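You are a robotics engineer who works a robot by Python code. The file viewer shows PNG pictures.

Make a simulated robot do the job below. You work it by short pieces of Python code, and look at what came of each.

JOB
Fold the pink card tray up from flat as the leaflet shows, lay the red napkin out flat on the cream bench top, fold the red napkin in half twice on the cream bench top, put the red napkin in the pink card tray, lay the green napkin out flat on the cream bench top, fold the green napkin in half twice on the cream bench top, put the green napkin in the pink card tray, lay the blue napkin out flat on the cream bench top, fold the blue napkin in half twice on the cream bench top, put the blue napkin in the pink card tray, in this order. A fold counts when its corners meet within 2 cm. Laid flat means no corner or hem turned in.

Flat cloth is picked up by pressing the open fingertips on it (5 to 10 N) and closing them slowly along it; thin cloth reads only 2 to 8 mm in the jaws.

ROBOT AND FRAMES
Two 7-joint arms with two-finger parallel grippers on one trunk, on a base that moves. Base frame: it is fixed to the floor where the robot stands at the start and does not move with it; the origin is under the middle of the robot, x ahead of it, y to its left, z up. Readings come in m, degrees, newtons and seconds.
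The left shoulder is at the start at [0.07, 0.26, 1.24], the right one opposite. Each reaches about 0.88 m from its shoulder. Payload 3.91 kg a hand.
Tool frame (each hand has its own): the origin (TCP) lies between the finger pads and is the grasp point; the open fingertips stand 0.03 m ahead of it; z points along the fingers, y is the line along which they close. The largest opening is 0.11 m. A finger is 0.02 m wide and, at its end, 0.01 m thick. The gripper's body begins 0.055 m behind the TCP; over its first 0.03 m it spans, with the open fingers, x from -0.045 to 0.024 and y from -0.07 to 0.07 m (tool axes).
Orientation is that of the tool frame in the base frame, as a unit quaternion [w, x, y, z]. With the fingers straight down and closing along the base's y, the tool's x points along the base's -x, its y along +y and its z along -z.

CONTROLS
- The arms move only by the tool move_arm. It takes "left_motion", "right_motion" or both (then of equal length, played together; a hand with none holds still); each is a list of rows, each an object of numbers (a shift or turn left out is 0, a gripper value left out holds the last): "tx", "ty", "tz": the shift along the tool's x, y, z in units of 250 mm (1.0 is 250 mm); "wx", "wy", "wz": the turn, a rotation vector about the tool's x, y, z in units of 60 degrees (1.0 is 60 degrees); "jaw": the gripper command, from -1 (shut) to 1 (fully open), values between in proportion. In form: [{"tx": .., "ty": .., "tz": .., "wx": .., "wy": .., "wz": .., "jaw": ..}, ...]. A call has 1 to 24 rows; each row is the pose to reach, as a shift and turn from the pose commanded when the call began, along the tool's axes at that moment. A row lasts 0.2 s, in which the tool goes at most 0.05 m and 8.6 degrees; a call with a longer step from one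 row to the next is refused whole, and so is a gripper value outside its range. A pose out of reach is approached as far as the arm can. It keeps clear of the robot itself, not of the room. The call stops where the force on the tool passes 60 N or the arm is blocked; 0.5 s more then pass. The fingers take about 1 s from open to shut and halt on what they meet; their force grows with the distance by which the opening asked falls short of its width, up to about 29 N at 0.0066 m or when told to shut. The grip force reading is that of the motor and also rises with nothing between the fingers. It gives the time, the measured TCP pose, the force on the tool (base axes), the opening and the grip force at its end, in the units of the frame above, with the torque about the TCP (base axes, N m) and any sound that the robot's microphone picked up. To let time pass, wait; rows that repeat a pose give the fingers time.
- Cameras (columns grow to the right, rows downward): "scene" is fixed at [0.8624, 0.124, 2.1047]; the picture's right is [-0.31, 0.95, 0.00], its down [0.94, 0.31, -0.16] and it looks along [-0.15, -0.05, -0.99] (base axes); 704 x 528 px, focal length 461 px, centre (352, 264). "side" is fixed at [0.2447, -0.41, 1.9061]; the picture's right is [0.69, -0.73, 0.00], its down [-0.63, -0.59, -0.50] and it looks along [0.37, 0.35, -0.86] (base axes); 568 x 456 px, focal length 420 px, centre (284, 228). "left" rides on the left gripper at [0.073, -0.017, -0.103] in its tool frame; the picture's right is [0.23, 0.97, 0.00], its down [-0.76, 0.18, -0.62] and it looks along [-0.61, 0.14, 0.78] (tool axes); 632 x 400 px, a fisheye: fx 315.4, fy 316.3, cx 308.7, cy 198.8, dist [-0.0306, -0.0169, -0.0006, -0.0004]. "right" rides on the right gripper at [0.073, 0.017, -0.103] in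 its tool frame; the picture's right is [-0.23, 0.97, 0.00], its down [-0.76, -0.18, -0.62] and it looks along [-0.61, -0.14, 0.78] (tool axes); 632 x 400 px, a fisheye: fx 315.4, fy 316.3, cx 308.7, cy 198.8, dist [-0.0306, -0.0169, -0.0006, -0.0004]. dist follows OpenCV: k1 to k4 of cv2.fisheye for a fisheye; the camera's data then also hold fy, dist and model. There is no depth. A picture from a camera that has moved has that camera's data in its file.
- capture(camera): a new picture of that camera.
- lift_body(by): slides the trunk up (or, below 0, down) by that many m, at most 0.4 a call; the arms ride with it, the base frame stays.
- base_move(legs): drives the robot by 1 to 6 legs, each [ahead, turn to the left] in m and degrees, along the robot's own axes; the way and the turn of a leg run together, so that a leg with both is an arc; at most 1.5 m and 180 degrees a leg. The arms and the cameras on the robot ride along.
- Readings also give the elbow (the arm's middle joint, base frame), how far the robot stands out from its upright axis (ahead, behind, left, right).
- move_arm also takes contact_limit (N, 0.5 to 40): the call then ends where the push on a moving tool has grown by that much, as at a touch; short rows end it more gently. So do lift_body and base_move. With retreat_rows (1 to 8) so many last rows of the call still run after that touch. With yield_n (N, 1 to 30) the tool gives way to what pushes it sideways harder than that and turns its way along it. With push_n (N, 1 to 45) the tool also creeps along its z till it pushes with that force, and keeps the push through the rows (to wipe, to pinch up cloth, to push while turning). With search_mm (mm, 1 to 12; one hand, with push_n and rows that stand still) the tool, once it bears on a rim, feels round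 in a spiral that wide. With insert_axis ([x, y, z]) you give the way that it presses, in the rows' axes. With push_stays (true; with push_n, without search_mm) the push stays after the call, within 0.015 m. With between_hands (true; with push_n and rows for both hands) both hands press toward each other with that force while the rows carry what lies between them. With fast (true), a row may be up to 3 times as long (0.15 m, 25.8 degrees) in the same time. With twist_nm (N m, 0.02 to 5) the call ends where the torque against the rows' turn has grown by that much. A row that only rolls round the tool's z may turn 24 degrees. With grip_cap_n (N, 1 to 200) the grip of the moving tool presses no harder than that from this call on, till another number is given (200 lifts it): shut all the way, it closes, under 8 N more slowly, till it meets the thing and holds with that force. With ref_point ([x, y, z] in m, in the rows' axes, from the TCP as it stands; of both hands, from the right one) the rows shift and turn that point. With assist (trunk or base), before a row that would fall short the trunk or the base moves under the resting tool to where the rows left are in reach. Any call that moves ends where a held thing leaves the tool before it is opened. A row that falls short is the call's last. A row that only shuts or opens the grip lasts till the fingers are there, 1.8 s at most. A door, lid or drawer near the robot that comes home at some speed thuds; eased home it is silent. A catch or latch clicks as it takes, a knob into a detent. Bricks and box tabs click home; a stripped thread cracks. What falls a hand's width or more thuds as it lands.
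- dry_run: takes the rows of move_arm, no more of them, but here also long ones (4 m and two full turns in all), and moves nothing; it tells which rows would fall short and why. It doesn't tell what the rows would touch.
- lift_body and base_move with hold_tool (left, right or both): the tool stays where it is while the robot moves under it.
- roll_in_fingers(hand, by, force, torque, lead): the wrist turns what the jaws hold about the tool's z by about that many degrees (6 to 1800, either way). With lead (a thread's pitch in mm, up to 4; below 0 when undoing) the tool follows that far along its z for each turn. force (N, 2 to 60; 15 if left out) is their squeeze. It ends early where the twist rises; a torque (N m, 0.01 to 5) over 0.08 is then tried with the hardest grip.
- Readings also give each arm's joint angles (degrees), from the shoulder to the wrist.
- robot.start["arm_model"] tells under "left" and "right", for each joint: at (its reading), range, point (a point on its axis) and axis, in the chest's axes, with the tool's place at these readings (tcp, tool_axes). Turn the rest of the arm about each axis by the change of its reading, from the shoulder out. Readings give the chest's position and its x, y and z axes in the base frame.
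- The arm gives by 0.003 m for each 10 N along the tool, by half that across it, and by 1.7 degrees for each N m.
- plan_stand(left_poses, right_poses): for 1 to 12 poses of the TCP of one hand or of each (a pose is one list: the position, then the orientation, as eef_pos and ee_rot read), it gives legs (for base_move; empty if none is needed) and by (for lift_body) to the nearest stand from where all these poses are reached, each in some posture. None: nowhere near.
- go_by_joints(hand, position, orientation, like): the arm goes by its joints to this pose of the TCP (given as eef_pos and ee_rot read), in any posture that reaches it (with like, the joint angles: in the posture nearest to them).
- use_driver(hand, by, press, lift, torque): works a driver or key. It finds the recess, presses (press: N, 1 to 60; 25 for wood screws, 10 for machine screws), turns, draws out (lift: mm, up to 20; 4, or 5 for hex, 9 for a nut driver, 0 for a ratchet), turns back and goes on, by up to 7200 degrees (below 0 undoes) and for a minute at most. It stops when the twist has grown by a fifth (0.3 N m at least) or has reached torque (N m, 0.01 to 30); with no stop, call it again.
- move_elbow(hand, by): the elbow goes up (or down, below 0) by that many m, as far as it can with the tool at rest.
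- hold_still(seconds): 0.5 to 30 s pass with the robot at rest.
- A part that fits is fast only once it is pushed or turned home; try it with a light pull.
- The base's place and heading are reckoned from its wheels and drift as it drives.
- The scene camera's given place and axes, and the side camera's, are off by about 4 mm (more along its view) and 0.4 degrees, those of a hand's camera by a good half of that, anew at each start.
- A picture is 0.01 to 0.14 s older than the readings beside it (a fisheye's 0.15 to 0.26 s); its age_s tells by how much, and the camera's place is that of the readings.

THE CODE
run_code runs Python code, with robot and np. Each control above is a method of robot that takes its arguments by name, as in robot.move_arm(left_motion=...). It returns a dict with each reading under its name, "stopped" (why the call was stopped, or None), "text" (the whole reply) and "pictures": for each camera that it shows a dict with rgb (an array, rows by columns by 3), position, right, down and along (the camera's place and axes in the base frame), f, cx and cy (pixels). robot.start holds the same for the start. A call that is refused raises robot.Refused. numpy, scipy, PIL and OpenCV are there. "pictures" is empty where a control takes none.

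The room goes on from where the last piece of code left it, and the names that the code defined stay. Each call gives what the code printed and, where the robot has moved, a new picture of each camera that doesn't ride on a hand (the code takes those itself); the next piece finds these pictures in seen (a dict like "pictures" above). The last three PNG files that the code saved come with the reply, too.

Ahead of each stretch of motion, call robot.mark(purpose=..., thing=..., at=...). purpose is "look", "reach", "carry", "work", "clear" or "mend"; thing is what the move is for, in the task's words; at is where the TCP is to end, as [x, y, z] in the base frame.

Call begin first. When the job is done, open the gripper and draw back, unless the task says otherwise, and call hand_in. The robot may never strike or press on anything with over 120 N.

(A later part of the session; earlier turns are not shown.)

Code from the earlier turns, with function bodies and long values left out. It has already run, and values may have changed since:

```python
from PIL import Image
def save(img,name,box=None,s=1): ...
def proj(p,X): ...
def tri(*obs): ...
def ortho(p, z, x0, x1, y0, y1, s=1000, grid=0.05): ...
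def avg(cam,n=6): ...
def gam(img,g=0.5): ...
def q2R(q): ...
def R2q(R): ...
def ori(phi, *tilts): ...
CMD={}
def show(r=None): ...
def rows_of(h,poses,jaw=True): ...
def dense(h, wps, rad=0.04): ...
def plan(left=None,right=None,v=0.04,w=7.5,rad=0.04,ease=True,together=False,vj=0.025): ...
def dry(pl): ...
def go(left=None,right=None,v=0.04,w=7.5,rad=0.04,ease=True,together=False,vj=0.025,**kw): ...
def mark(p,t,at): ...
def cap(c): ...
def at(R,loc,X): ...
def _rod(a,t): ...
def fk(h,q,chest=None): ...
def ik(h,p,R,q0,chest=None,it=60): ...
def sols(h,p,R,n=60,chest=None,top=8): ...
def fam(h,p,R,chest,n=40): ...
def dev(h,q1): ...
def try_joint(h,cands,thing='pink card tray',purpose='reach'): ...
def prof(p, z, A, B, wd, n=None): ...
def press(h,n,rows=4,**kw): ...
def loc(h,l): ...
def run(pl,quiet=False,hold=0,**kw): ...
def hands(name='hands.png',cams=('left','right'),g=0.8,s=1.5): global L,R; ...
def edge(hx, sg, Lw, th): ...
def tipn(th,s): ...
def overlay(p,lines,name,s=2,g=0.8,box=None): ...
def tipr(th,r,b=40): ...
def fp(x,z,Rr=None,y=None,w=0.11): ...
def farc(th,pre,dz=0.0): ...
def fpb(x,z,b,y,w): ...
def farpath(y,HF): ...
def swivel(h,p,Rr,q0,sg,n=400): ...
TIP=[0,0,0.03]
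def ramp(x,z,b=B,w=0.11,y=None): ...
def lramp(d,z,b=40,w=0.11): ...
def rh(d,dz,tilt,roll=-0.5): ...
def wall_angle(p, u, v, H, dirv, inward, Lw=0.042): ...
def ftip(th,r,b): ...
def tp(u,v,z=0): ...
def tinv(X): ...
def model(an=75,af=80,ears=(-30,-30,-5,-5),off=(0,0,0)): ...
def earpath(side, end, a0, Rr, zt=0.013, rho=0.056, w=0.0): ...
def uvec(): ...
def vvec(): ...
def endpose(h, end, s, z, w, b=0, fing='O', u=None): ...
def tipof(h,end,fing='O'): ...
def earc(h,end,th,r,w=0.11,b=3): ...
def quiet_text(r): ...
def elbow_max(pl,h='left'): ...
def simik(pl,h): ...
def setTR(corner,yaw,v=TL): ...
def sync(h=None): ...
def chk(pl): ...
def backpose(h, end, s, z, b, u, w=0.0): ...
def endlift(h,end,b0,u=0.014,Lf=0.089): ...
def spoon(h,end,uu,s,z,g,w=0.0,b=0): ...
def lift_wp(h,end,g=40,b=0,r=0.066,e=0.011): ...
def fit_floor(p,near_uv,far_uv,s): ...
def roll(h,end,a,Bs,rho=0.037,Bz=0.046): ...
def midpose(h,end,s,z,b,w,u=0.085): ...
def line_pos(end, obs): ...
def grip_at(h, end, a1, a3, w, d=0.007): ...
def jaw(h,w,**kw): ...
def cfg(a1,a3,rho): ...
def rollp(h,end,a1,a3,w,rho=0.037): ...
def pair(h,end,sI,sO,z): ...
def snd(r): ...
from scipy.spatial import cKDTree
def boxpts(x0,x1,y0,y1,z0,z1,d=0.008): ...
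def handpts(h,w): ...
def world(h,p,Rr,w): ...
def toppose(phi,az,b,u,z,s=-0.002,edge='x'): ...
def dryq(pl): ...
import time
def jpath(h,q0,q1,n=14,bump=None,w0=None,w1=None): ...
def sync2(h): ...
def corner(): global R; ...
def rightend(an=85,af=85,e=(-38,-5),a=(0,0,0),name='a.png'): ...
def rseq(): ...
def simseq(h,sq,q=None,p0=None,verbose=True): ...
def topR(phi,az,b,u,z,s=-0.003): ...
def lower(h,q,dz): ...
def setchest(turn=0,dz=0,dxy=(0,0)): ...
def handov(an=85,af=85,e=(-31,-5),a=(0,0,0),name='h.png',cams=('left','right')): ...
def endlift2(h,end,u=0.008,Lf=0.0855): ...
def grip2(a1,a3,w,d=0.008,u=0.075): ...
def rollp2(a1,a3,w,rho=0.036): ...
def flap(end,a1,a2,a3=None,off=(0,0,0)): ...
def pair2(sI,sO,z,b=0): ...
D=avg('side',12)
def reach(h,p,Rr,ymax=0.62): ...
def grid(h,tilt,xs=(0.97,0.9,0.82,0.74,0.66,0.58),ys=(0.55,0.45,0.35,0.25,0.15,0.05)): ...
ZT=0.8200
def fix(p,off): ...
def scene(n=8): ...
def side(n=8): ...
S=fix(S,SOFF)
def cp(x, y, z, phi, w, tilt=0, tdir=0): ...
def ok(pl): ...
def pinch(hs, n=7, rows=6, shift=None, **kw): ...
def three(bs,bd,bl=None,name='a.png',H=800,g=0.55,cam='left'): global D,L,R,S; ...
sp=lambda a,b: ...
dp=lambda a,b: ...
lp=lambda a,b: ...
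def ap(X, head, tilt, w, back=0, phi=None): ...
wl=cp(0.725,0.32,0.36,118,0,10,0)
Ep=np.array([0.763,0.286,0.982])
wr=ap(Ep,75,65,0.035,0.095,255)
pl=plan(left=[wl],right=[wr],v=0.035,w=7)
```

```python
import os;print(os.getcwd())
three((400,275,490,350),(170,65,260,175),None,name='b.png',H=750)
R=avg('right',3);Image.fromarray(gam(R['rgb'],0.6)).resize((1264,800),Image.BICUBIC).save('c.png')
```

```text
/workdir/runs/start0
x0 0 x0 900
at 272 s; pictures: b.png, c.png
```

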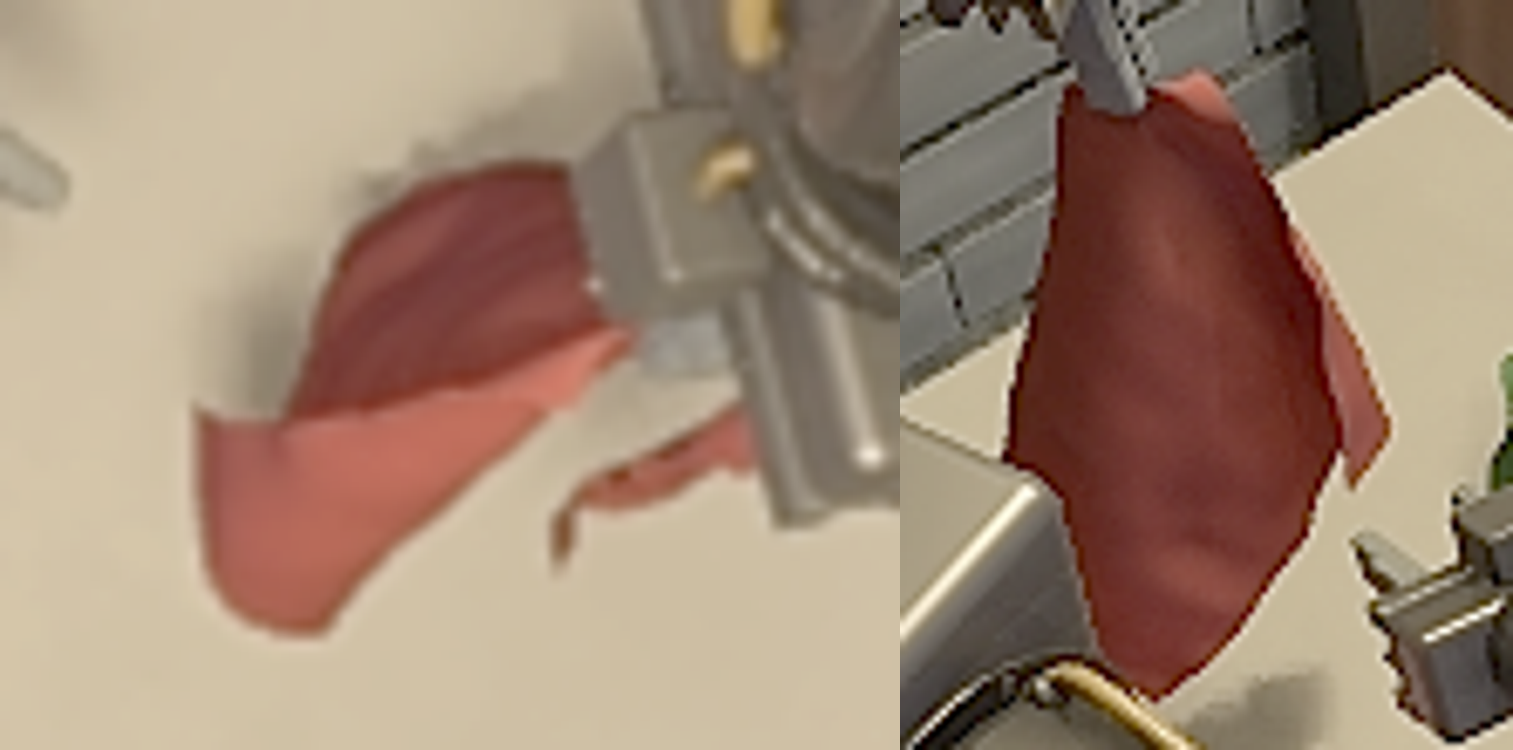

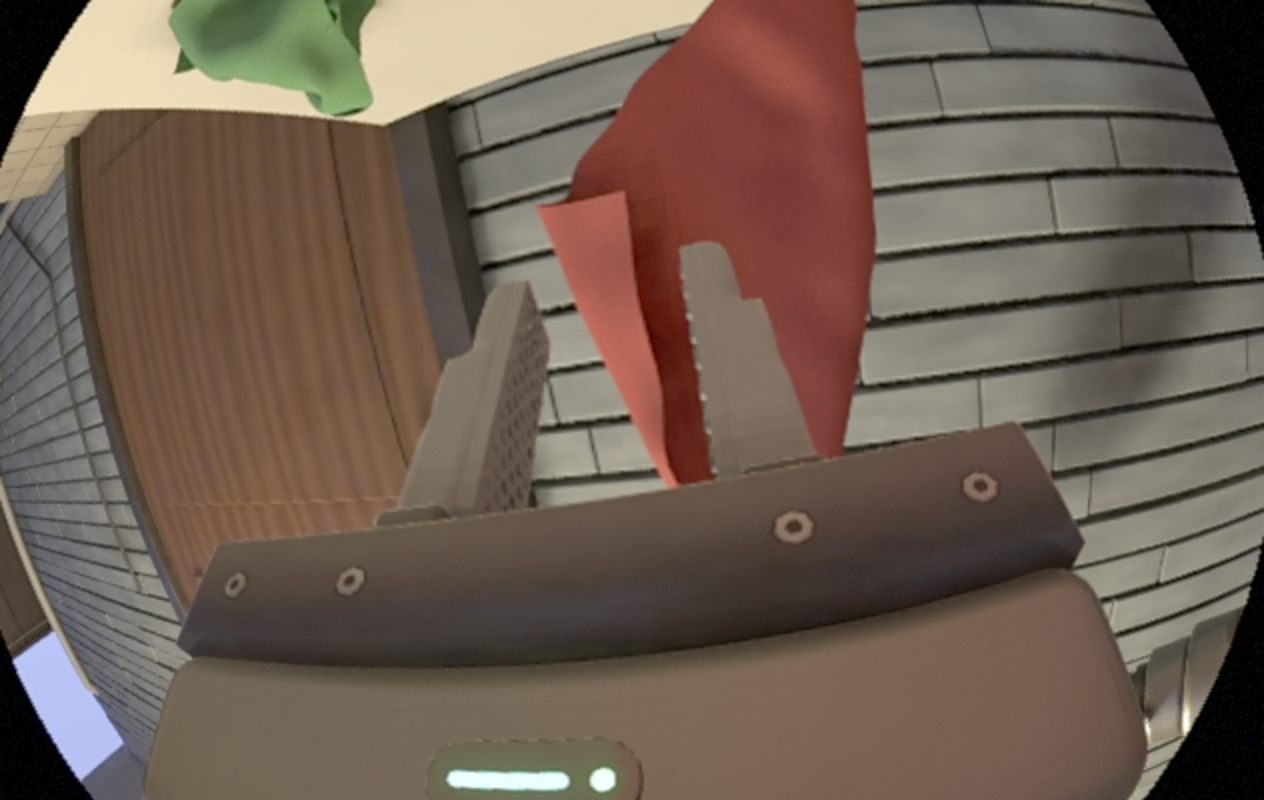

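```python
sp=lambda a,b:(S,400+a/10,275+b/10); dp=lambda a,b:(D,170+(a-900)/6.818,65+b/6.818); rp=lambda a,b:(R,a/2,b/2)
E,res=tri(sp(197,403),dp(1353,488),rp(625,191));print(E,res)
print(tri(sp(210,585),rp(570,202)),tri(sp(300,637),dp(1390,430),rp(540,207)))
print('edge up',tri(sp(285,428),rp(633,290)),tri(sp(420,395),rp(660,400)))
print('other',tri(sp(558,575),dp(1010,455)),'low',tri(sp(360,215),dp(1155,700)))
print(loc('left',TIP),np.linalg.norm(E-loc('left',TIP)))
```

```text
[0.7528 0.2588 0.9942] [0.0016, 0.0022, 0.0015]
(array([0.7865, 0.2766, 0.9891]), [0.0053, 0.0053]) (array([0.7984, 0.2917, 0.9833]), [0.0078, 0.0084, 0.0045])
edge up (array([0.7577, 0.2737, 1.0272]), [0.0046, 0.0046]) (array([0.7535, 0.291 , 1.0737]), [0.0128, 0.0128])
other (array([0.7244, 0.3936, 0.9378]), [0.0452, 0.0452]) low (array([0.6738, 0.3054, 0.8859]), [0.0095, 0.0095])
[0.7241 0.3232 1.1824] 0.20099617940407866
at 272 s; pictures: none, as the robot has not moved
```

```python
G=E+np.array([0.0175,0.0135,0.008])
g=ap(G,50,65,0.036,0.0,230);pre=ap(G,55,65,0.036,0.055,235)
pl=plan(right=[pre,g],v=0.025,w=6,rad=0.02);print(simik(pl,'right')[1])
if ok(pl):
    mark('reach','red napkin',g[0]);run(pl,quiet=True)
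    R=avg('right',1);save(gam(R['rgb'],0.6),'a.png',(170,20,470,270),3)
    jaw('right',0.0);show()
    R=avg('right',1);save(gam(R['rgb'],0.6),'b.png',(170,20,470,270),3)
```

```text
[ 40.  22. -90. 112.  28. -53.  39.]
t 275.6 stopped None {}
left [0.7192 0.3232 1.2119] z [ 0.168 -0.004 -0.986] phi 117.4 F [0.2, 0.0, -0.3] w 0.0021 g 10.8 
    q [117.5, 17.9, -105.9, 118.0, -70.6, 10.0, 114.1] el [0.5951, 0.5371, 1.529]
right [0.753  0.2509 1.0145] z [ 0.579  0.697 -0.423] phi -130.2 F [0.2, 0.3, -0.2] w 0.0017 g 29.3 
    q [40.1, 21.9, -89.5, 112.6, 27.3, -53.0, 39.0] el [0.6627, -0.1844, 1.0892]
at 276 s; pictures: scene, side, a.png, b.png
```

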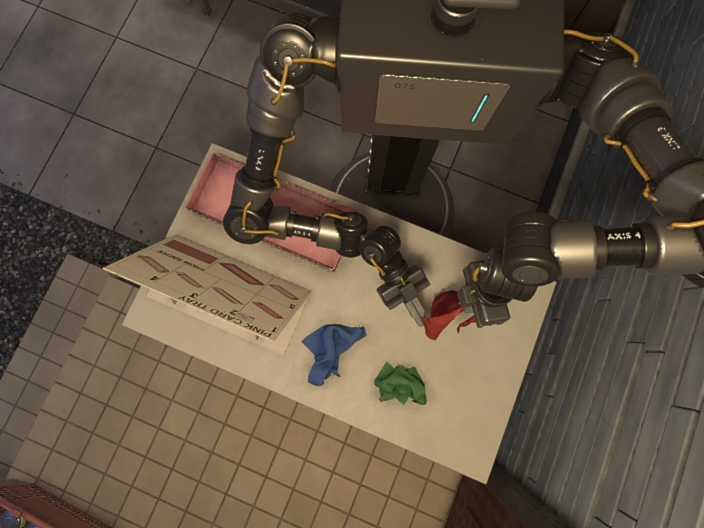

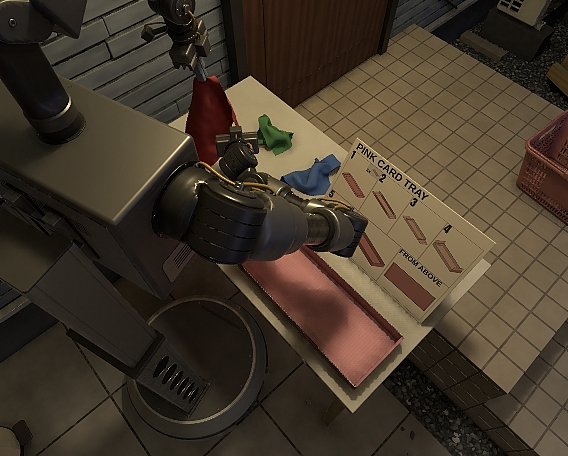

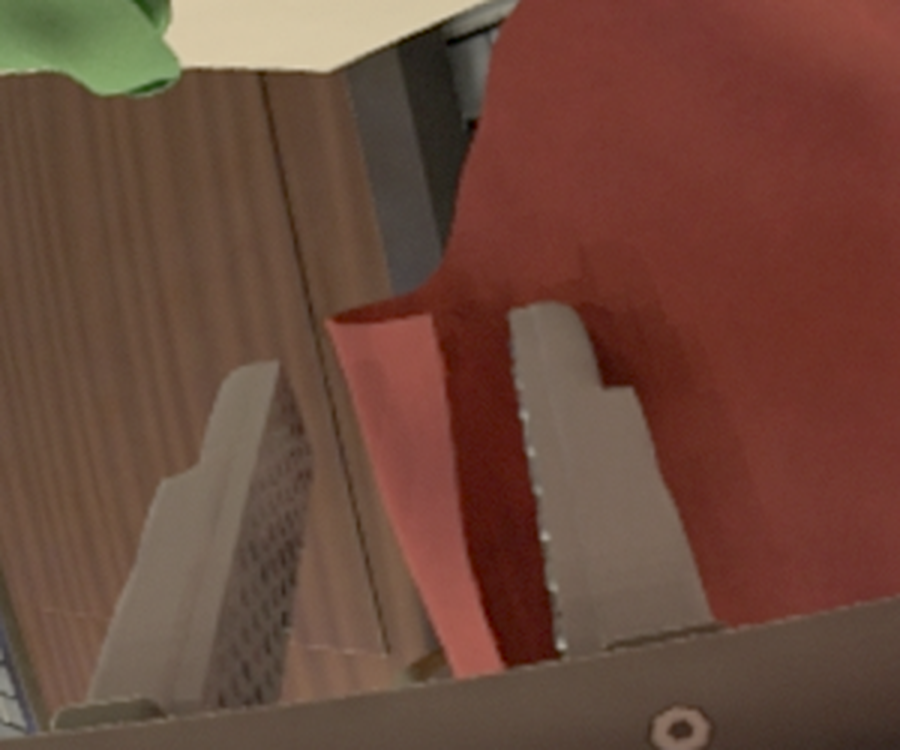

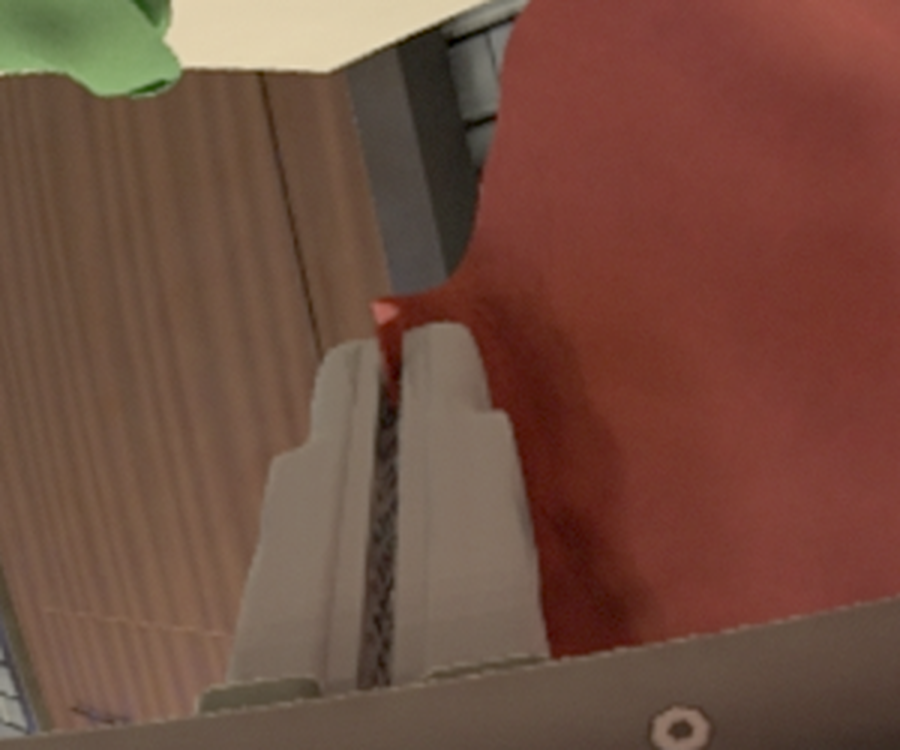

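```python
def tipd(pl): return [round(float(np.linalg.norm((a[0]+a[1].apply(TIP))-(b[0]+b[1].apply(TIP)))),3) for a,b in zip(pl['left'],pl['right'])]
def tp3(X,phi,tilt=0,tdir=0,w=0.0):
    d=np.array([np.cos(np.radians(tdir)),np.sin(np.radians(tdir)),0]);Rr=ori(phi,(np.cross([0,0,1],d),-tilt)) if tilt else ori(phi)
    return (at(Rr,TIP,X),Rr,w)
for x0,yl in ((0.58,0.385),(0.61,0.385),(0.58,0.36)):
    yr=yl-0.192;z0=ZT+0.275
    wl=[tp3([0.67,0.36,1.15],128,8,-30),tp3([x0-0.012,yl,z0],135,8,-90)]
    wr=[tp3([0.70,0.20,1.05],250,40,70),tp3([x0,yr,z0],270,12,90)]
    pl=plan(left=wl,right=wr,together=True,v=0.035);print(x0,yl,simik(pl,'left'),simik(pl,'right')[1],tipd(pl),dryq(pl)[:150])
```

```text
0.58 0.385 (array([0.54, 0.56, 0.57, 0.58, 0.6 , 0.61, 0.62, 0.63, 0.64, 0.65, 0.65]), array([ 108.,   38., -111.,  144.,  -65.,    1.,  136.])) [ 94.  -1. -89. 135. -82.  -7. 150.] [0.186, 0.18, 0.178, 0.18, 0.183, 0.185, 0.184, 0.184, 0.187, 0.19, 0.192] every row is in reach
0.61 0.385 (array([0.54, 0.56, 0.57, 0.58, 0.6 , 0.61, 0.62, 0.63, 0.64, 0.64, 0.65]), array([ 107.,   37., -110.,  138.,  -65.,    3.,  131.])) [ 93.   3. -89. 131. -82.  -6. 142.] [0.186, 0.18, 0.178, 0.18, 0.182, 0.184, 0.184, 0.184, 0.187, 0.19, 0.192] every row is in reach
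0.58 0.36 (array([0.54, 0.56, 0.57, 0.58, 0.59, 0.6 , 0.61, 0.62, 0.62, 0.62, 0.62]), array([ 108.,   32., -111.,  144.,  -63.,   -1.,  142.])) [ 94.   1. -90. 140. -81.  -7. 152.] [0.186, 0.18, 0.178, 0.18, 0.183, 0.185, 0.184, 0.184, 0.187, 0.19, 0.192] every row is in reach
at 276 s; pictures: scene, side
```

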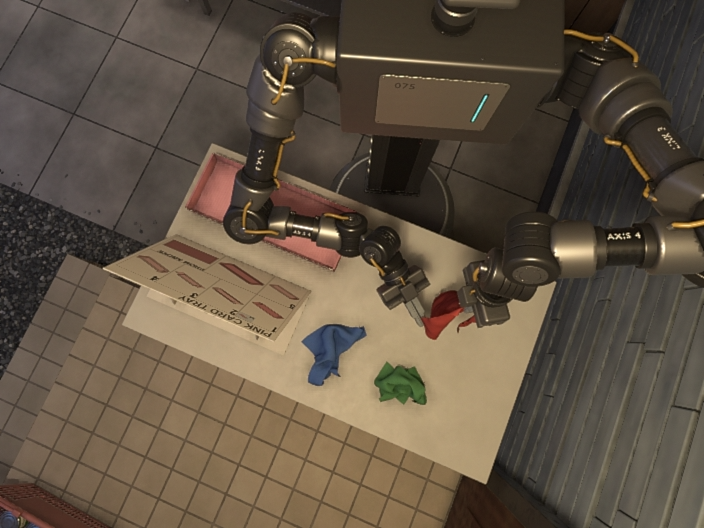

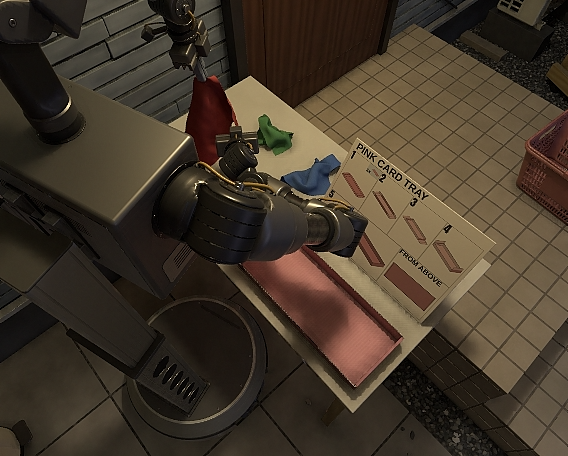

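```python
for x0,yl,tl,td in ((0.60,0.38,0,0),(0.60,0.38,8,90),(0.60,0.38,10,150),(0.60,0.365,5,120)):
    yr=yl-0.192;z0=ZT+0.27
    wl=[tp3([0.67,0.35,1.15],128,tl,td),tp3([x0-0.012,yl,z0],135,tl,td)]
    wr=[tp3([0.70,0.195,1.05],250,40,70),tp3([x0,yr,z0],270,14,90)]
    wl+=[tp3([x0+0.01,yl,ZT+0.2],135,tl,td),tp3([x0+0.20,yl,ZT+0.012],135,0)];wr+=[tp3([x0+0.022,yr,ZT+0.2],270,14,90),tp3([x0+0.212,yr,ZT+0.012],270,8,90)]
    pl=plan(left=wl,right=wr,together=True,v=0.035);print(x0,yl,tl,td,simik(pl,'left'),simik(pl,'right')[1],min(cKDTree(world('right',*a)).query(world('left',*b))[0].min() for a,b in zip(pl['right'],pl['left'])),dryq(pl)[:150])
```

```text
0.6 0.38 0 0 (array([0.54, 0.55, 0.55, 0.56, 0.57, 0.58, 0.59, 0.59, 0.6 , 0.6 , 0.6 , 0.59, 0.59, 0.58, 0.57, 0.55, 0.54, 0.51, 0.5 , 0.49]), array([  77.,    8., -122.,   62.,  -54.,    3.,   91.])) [  69.    6. -105.   66.  -58.  -10.   72.] 0.07808856390116235 every row is in reach
0.6 0.38 8 90 (array([0.53, 0.53, 0.53, 0.53, 0.53, 0.53, 0.54, 0.55, 0.55, 0.55, 0.55, 0.55, 0.55, 0.55, 0.55, 0.54, 0.53, 0.51, 0.49, 0.48]), array([  77.,    8., -123.,   63.,  -53.,    3.,   92.])) [  69.    6. -105.   66.  -58.  -10.   72.] 0.07275391449530993 every row is in reach
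0.6 0.38 10 150 (array([0.53, 0.53, 0.53, 0.53, 0.53, 0.54, 0.55, 0.56, 0.57, 0.57, 0.57, 0.56, 0.56, 0.55, 0.54, 0.53, 0.52, 0.51, 0.49, 0.48]), array([  77.,    7., -124.,   63.,  -52.,    4.,   92.])) [  69.    6. -105.   66.  -58.  -10.   72.] 0.07808856390116237 every row is in reach
0.6 0.365 5 120 (array([0.54, 0.54, 0.54, 0.54, 0.54, 0.55, 0.55, 0.56, 0.56, 0.56, 0.56, 0.56, 0.55, 0.55, 0.54, 0.53, 0.52, 0.5 , 0.48, 0.47]), array([  77.,    6., -123.,   63.,  -53.,    3.,   93.])) [  68.    8. -104.   69.  -59.  -11.   72.] 0.07808856390116235 every row is in reach
at 276 s; pictures: scene, side
```

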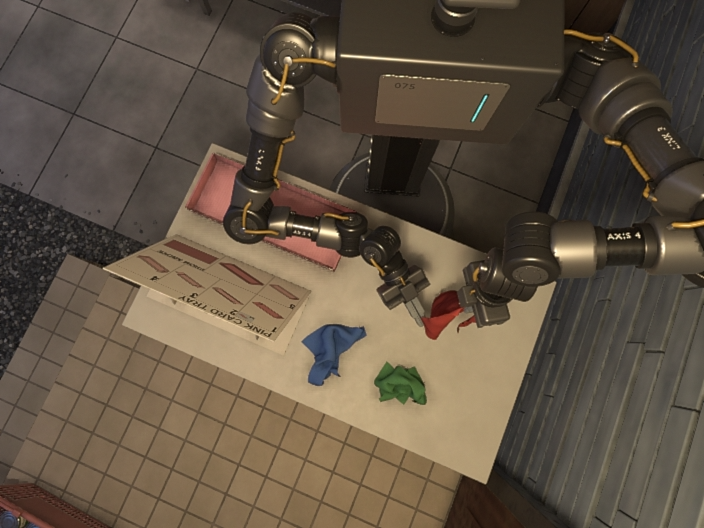

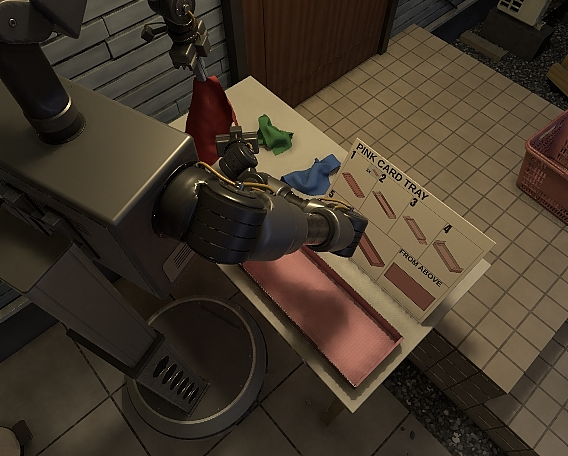

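```python
x0,yl=0.585,0.375;yr=yl-0.194;z0=ZT+0.27
wl=[tp3([0.665,0.35,1.155],128,6,110),tp3([x0-0.012,yl,z0],135,6,110)]
wr=[tp3([0.695,0.195,1.06],250,40,70),tp3([x0,yr,z0],270,14,90)]
pl=plan(left=wl,right=wr,together=True,v=0.03);print(tipd(pl))
if ok(pl):
    mark('work','red napkin',wr[-1][0]);run(pl,hold=1);time.sleep(1)
    hands('h.png',g=0.7)
```

```text
[0.185, 0.177, 0.174, 0.175, 0.177, 0.18, 0.181, 0.183, 0.187, 0.192, 0.194]
t 278.9 stopped None {}
left [0.5738 0.3744 1.1205] z [-0.045  0.09  -0.995] phi 134.7 F [0.6, -1.3, -0.8] w 0.0021 g 10.3 
    q [111.0, 20.8, -115.1, 142.1, -68.6, 2.8, 147.8] el [0.6007, 0.5617, 1.4895]
right [0.5846 0.1733 1.1181] z [-0.002  0.239 -0.971] phi -90.2 F [-0.4, 1.3, 0.2] w 0.0017 g 29.0 
    q [101.8, 1.0, -100.4, 137.7, -67.1, -11.2, 148.6] el [0.7682, -0.0204, 1.4436]
at 281 s; pictures: scene, side, h.png
```

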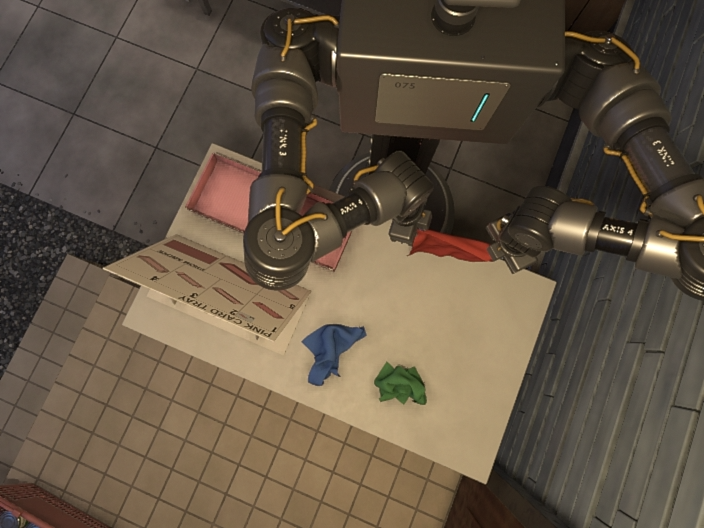

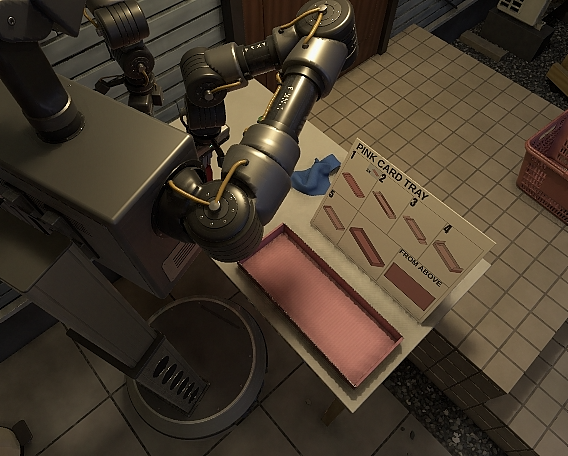

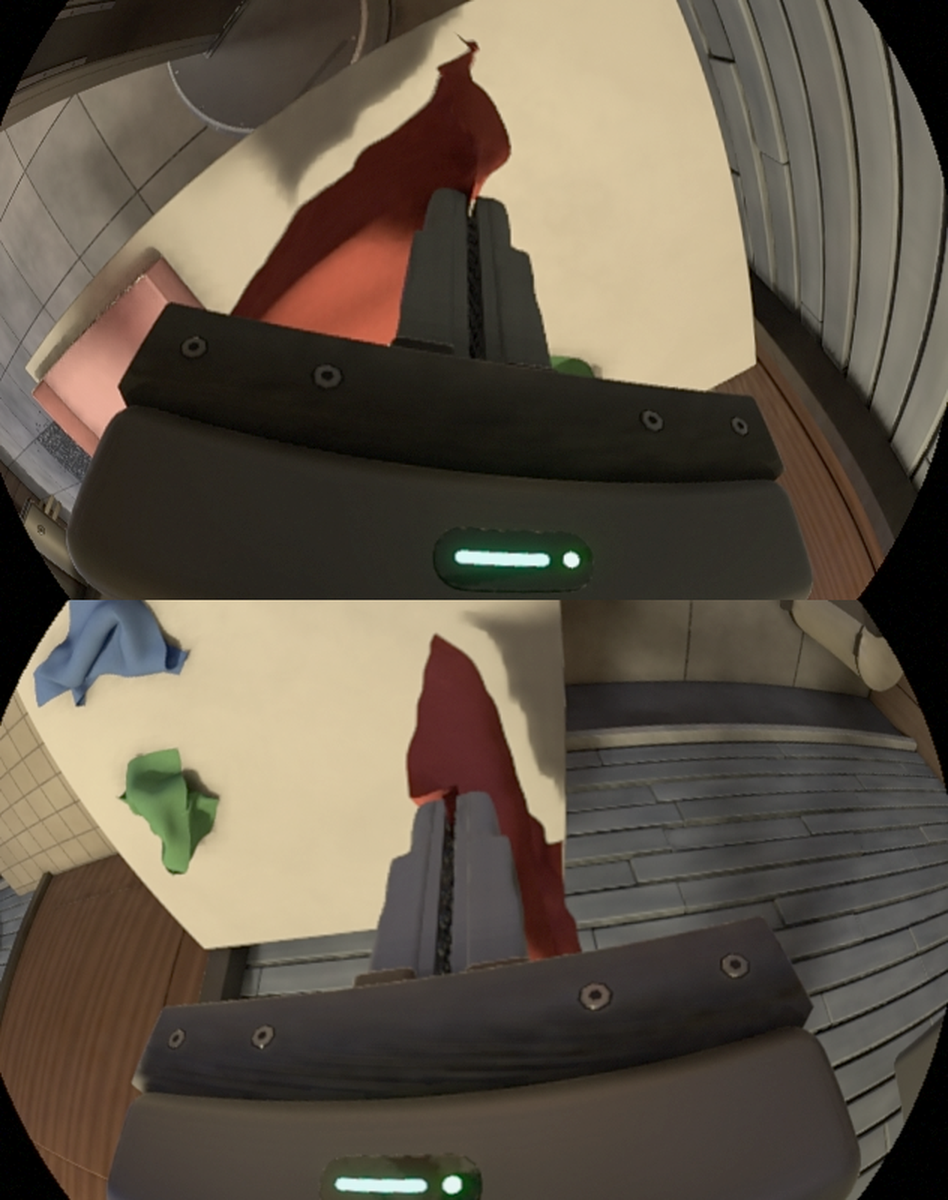

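```python
prof_=[(0.012,0.235,0.0),(0.09,0.155,0.004),(0.19,0.06,0.012),(0.235,0.014,0.015)]
wl=[tp3([x0-0.012+a,yl+c,ZT+b],135,6,110+40*i/3) for i,(a,b,c) in enumerate(prof_)]
wr=[tp3([x0+a,yr+c,ZT+b],270,14-2*i,90+15*i) for i,(a,b,c) in enumerate(prof_)]
pl=plan(left=wl,right=wr,together=True,v=0.028);print(tipd(pl),simik(pl,'left')[1],simik(pl,'right')[1])
if ok(pl):
    mark('work','red napkin',wr[-1][0]);run(pl)
    hands('h.png',g=0.7)
    S=scene(4);Sg=dict(S);Sg['rgb']=gam(S['rgb'],0.6);ortho(Sg,ZT+0.002,0.5,0.92,0.08,0.5,2200).save('a.png')
```

```text
[0.194, 0.194, 0.194, 0.194, 0.194, 0.194, 0.194, 0.194, 0.194, 0.194, 0.194, 0.194, 0.194, 0.194, 0.194] [  77.    0. -131.   51.  -55.   16.   90.] [  75.   -2. -120.   56.  -53.   10.   76.]
t 284.9 stopped None {}
left [0.8103 0.3893 0.8645] z [-0.092  0.056 -0.994] phi 134.5 F [0.7, -0.1, 0.4] w 0.0021 g 10.6 
    q [77.2, 1.1, -129.3, 50.8, -56.6, 14.2, 88.7] el [0.6513, 0.4442, 1.266]
right [0.8231 0.1918 0.864 ] z [-0.096  0.104 -0.99 ] phi -90.4 F [-0.5, -0.7, 0.6] w 0.0017 g 28.7 
    q [75.0, -1.3, -120.7, 56.9, -52.0, 9.7, 77.2] el [0.7556, -0.011, 1.2551]
at 285 s; pictures: scene, side, h.png, a.png
```

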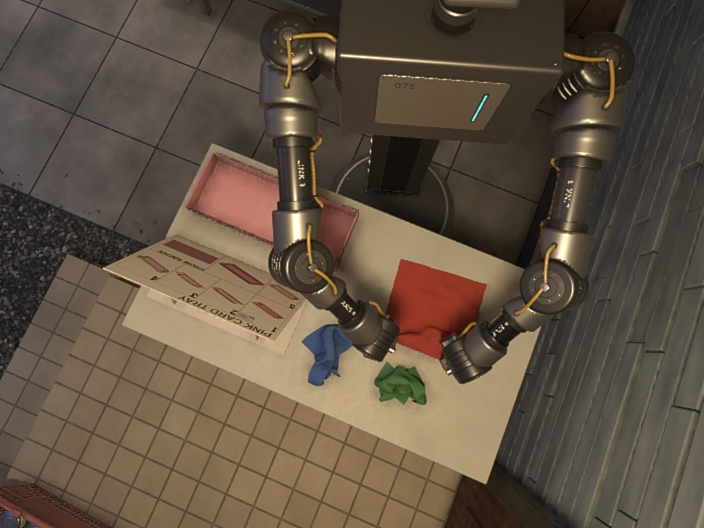

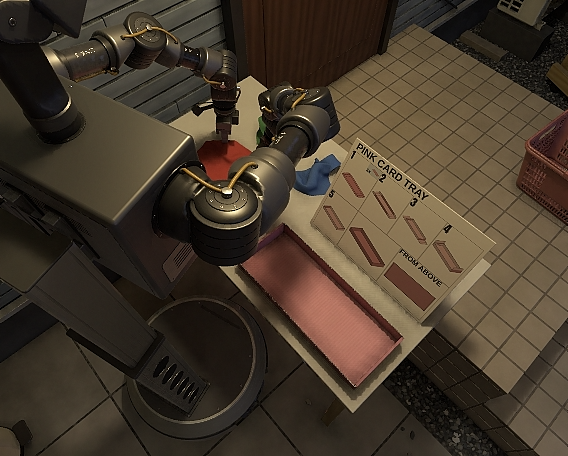

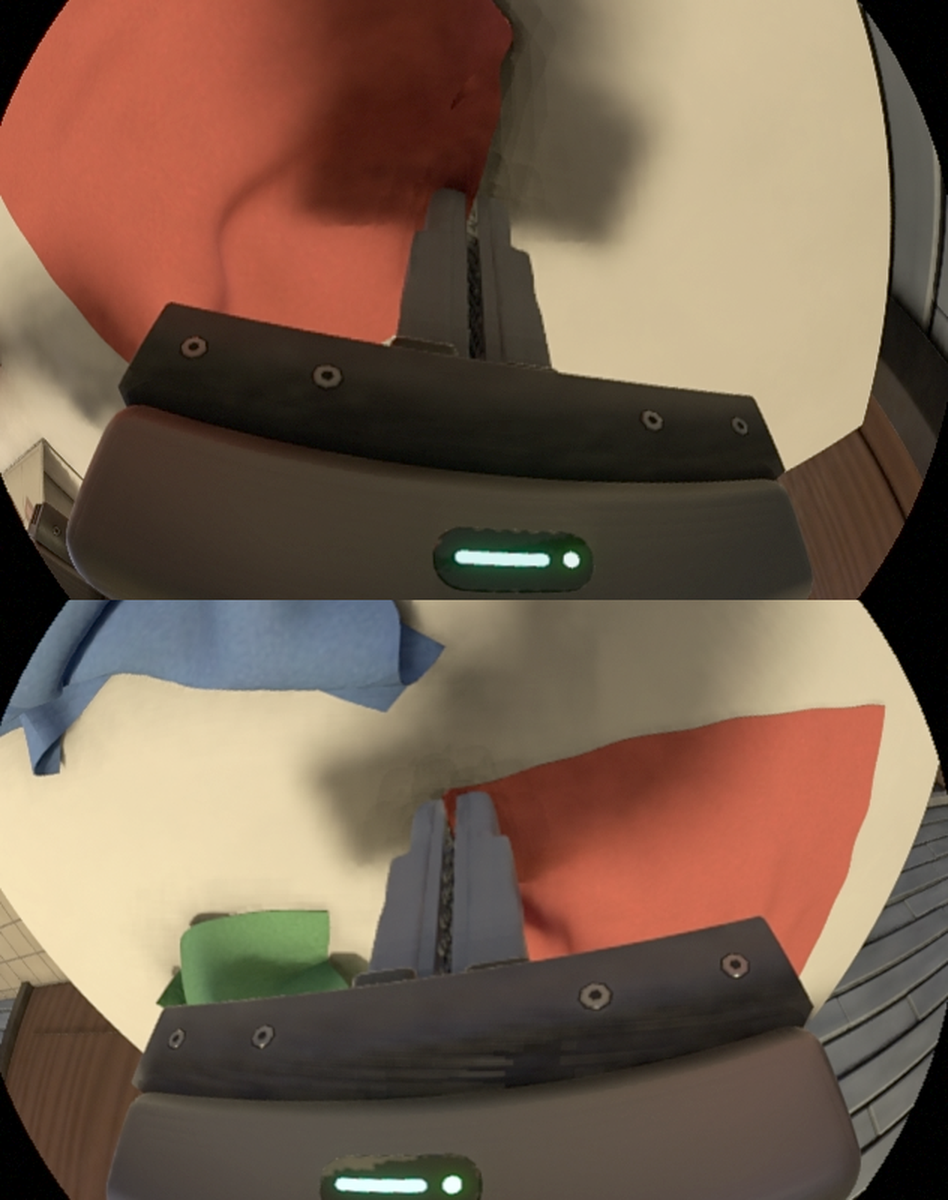

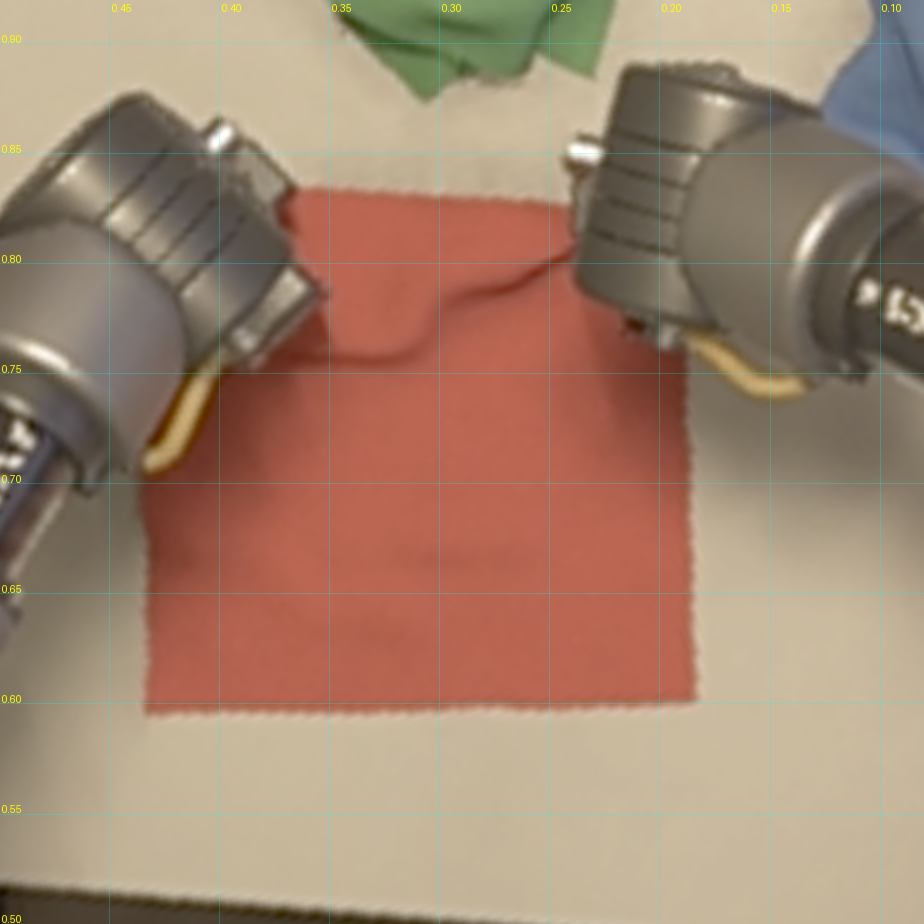

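```python
wl=[tp3([0.806,0.392,ZT+0.045],135,12,45),tp3([0.815,0.401,ZT+0.04],135,35,45)]
wr=[tp3([0.828,0.194,ZT+0.016],270,8,135),tp3([0.836,0.193,ZT+0.012],270,8,135)]
pl=plan(left=wl,right=wr,together=True,v=0.02,w=7,rad=0.01);print(tipd(pl),simik(pl,'left')[1],min(cKDTree(world('right',*a)).query(world('left',*b))[0].min() for a,b in zip(pl['right'],pl['left'])))
if ok(pl):
    mark('work','red napkin',wl[-1][0]);run(pl)
    hands('h.png',g=0.7)
    def top(name='a.png',x0=0.5,x1=0.92,y0=0.08,y1=0.5,s=2200,z=0.002):
        global S
        S=scene(6);Sg=dict(S);Sg['rgb']=gam(S['rgb'],0.6);ortho(Sg,ZT+z,x0,x1,y0,y1,s).save(name)
    top()
```

```text
[0.196, 0.199, 0.202, 0.205, 0.208, 0.21, 0.211] [  79.    1. -132.   78.  -62.  -35.  118.] 0.05511922392005686
t 286.6 stopped None {}
left [0.8014 0.3884 0.8849] z [ 0.404  0.393 -0.826] phi 134.7 F [-0.6, -3.2, -0.1] w 0.0021 g 10.5 
    q [76.8, 3.3, -126.3, 78.7, -64.6, -38.4, 114.1] el [0.6462, 0.4585, 1.2643]
right [0.8388 0.1912 0.8612] z [-0.1    0.106 -0.989] phi -90.2 F [-0.6, 3.2, -0.2] w 0.0017 g 28.6 
    q [74.6, -2.6, -121.9, 51.5, -51.6, 13.0, 74.4] el [0.7539, -0.0054, 1.2521]
at 287 s; pictures: scene, side, h.png, a.png
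```

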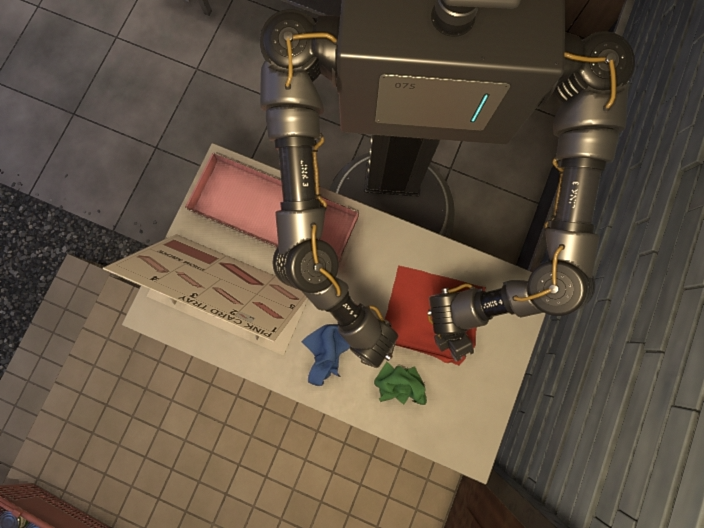

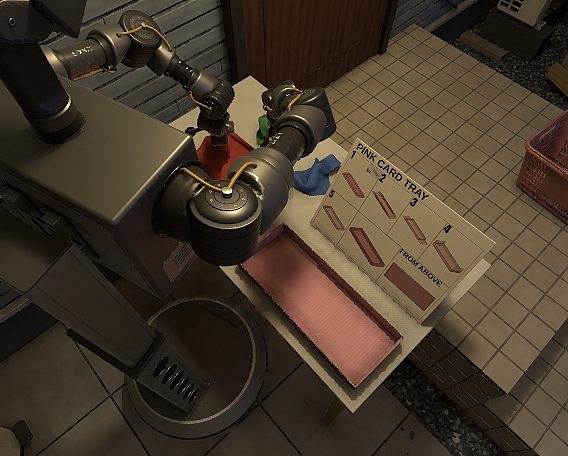

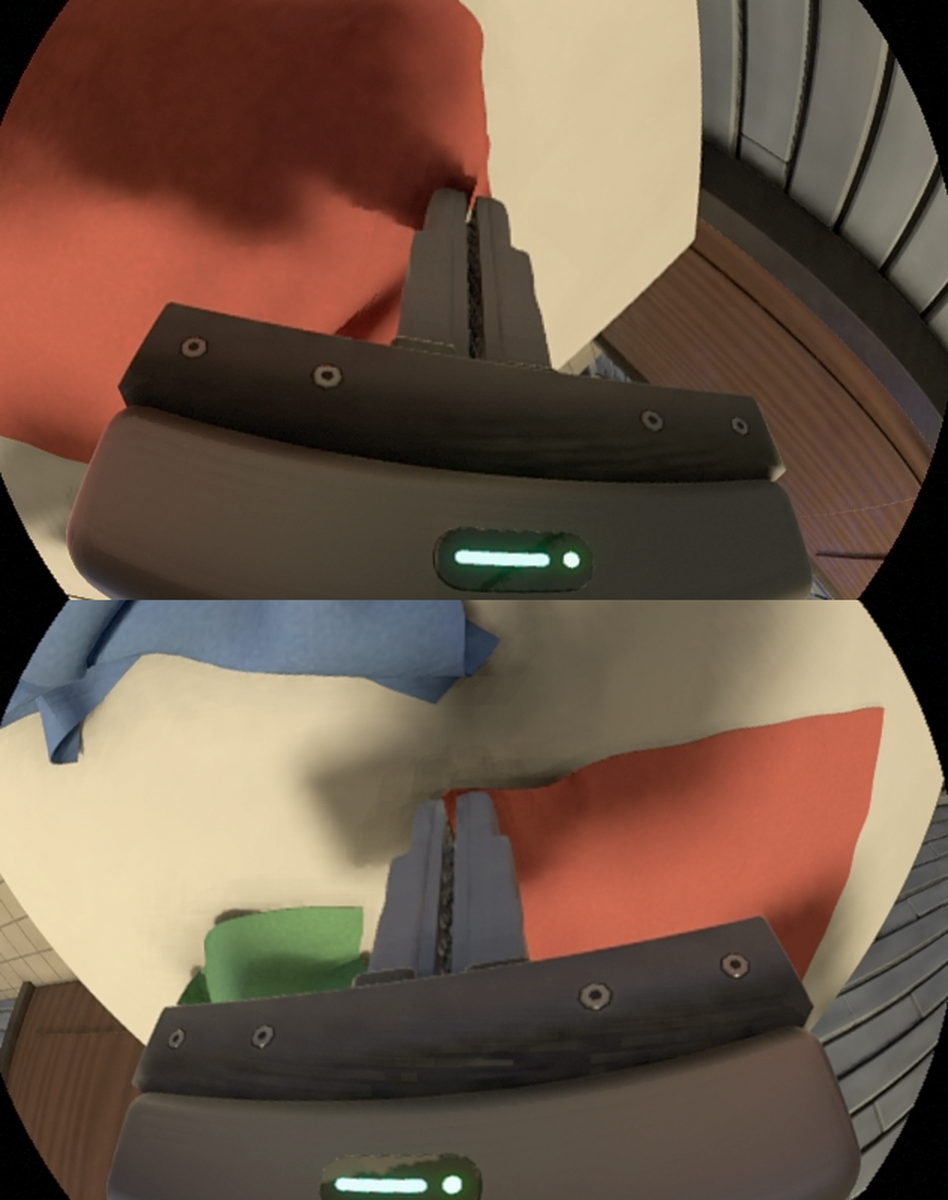

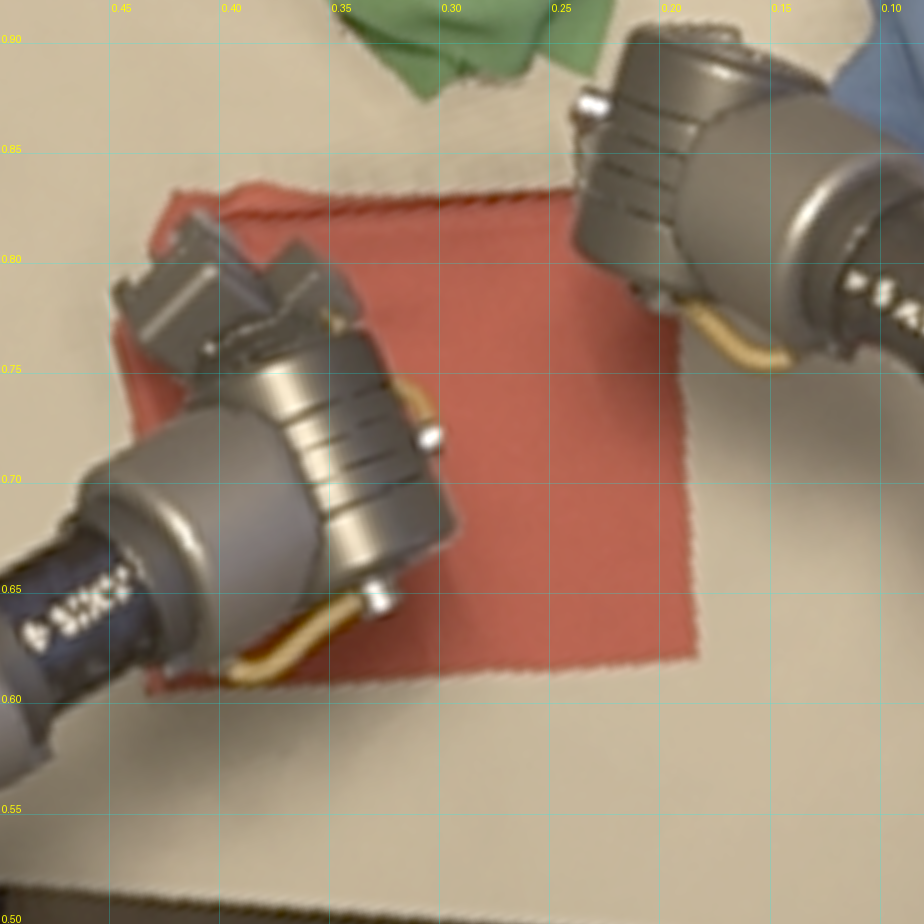

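```python
wl=[tp3([0.817,0.401,ZT+0.011],135,30,45)]
wr=[tp3([0.838,0.196,ZT+0.008],270,8,135)]
pl=plan(left=wl,right=wr,together=True,v=0.02,w=7);print(tipd(pl))
mark('work','red napkin',wl[-1][0]);run(pl,quiet=True)
wl=[tp3([0.817,0.401,ZT+0.019],135,30,45,0.03),tp3([0.815,0.405,ZT+0.075],100,10,45,0.04)]
wr=[tp3([0.84,0.196,ZT+0.011],270,8,135,0.03),tp3([0.835,0.196,ZT+0.075],270,5,135,0.04)]
pl=plan(left=wl,right=wr,together=True,v=0.025,w=7,vj=0.012,rad=0.004)
if ok(pl):
    mark('clear','red napkin',wl[-1][0]);run(pl)
    hands('h.png',g=0.7);top()
```

```text
[0.209, 0.207, 0.206]
t 291.2 stopped None {}
left [0.8102 0.4038 0.9254] z [ 0.117  0.12  -0.986] phi 100.2 F [0.1, 0.0, 1.4] w 0.04 g 0.1 
    q [85.1, 10.9, -124.2, 76.2, -56.3, -6.2, 64.2] el [0.6442, 0.5092, 1.3215]
right [0.8369 0.1931 0.9249] z [-0.064  0.061 -0.996] phi -90.3 F [0.8, -0.4, 0.1] w 0.04 g 0.1 
    q [81.6, -0.7, -118.7, 62.7, -57.9, 9.2, 80.7] el [0.7658, -0.0154, 1.3014]
at 291 s; pictures: scene, side, h.png, a.png
```

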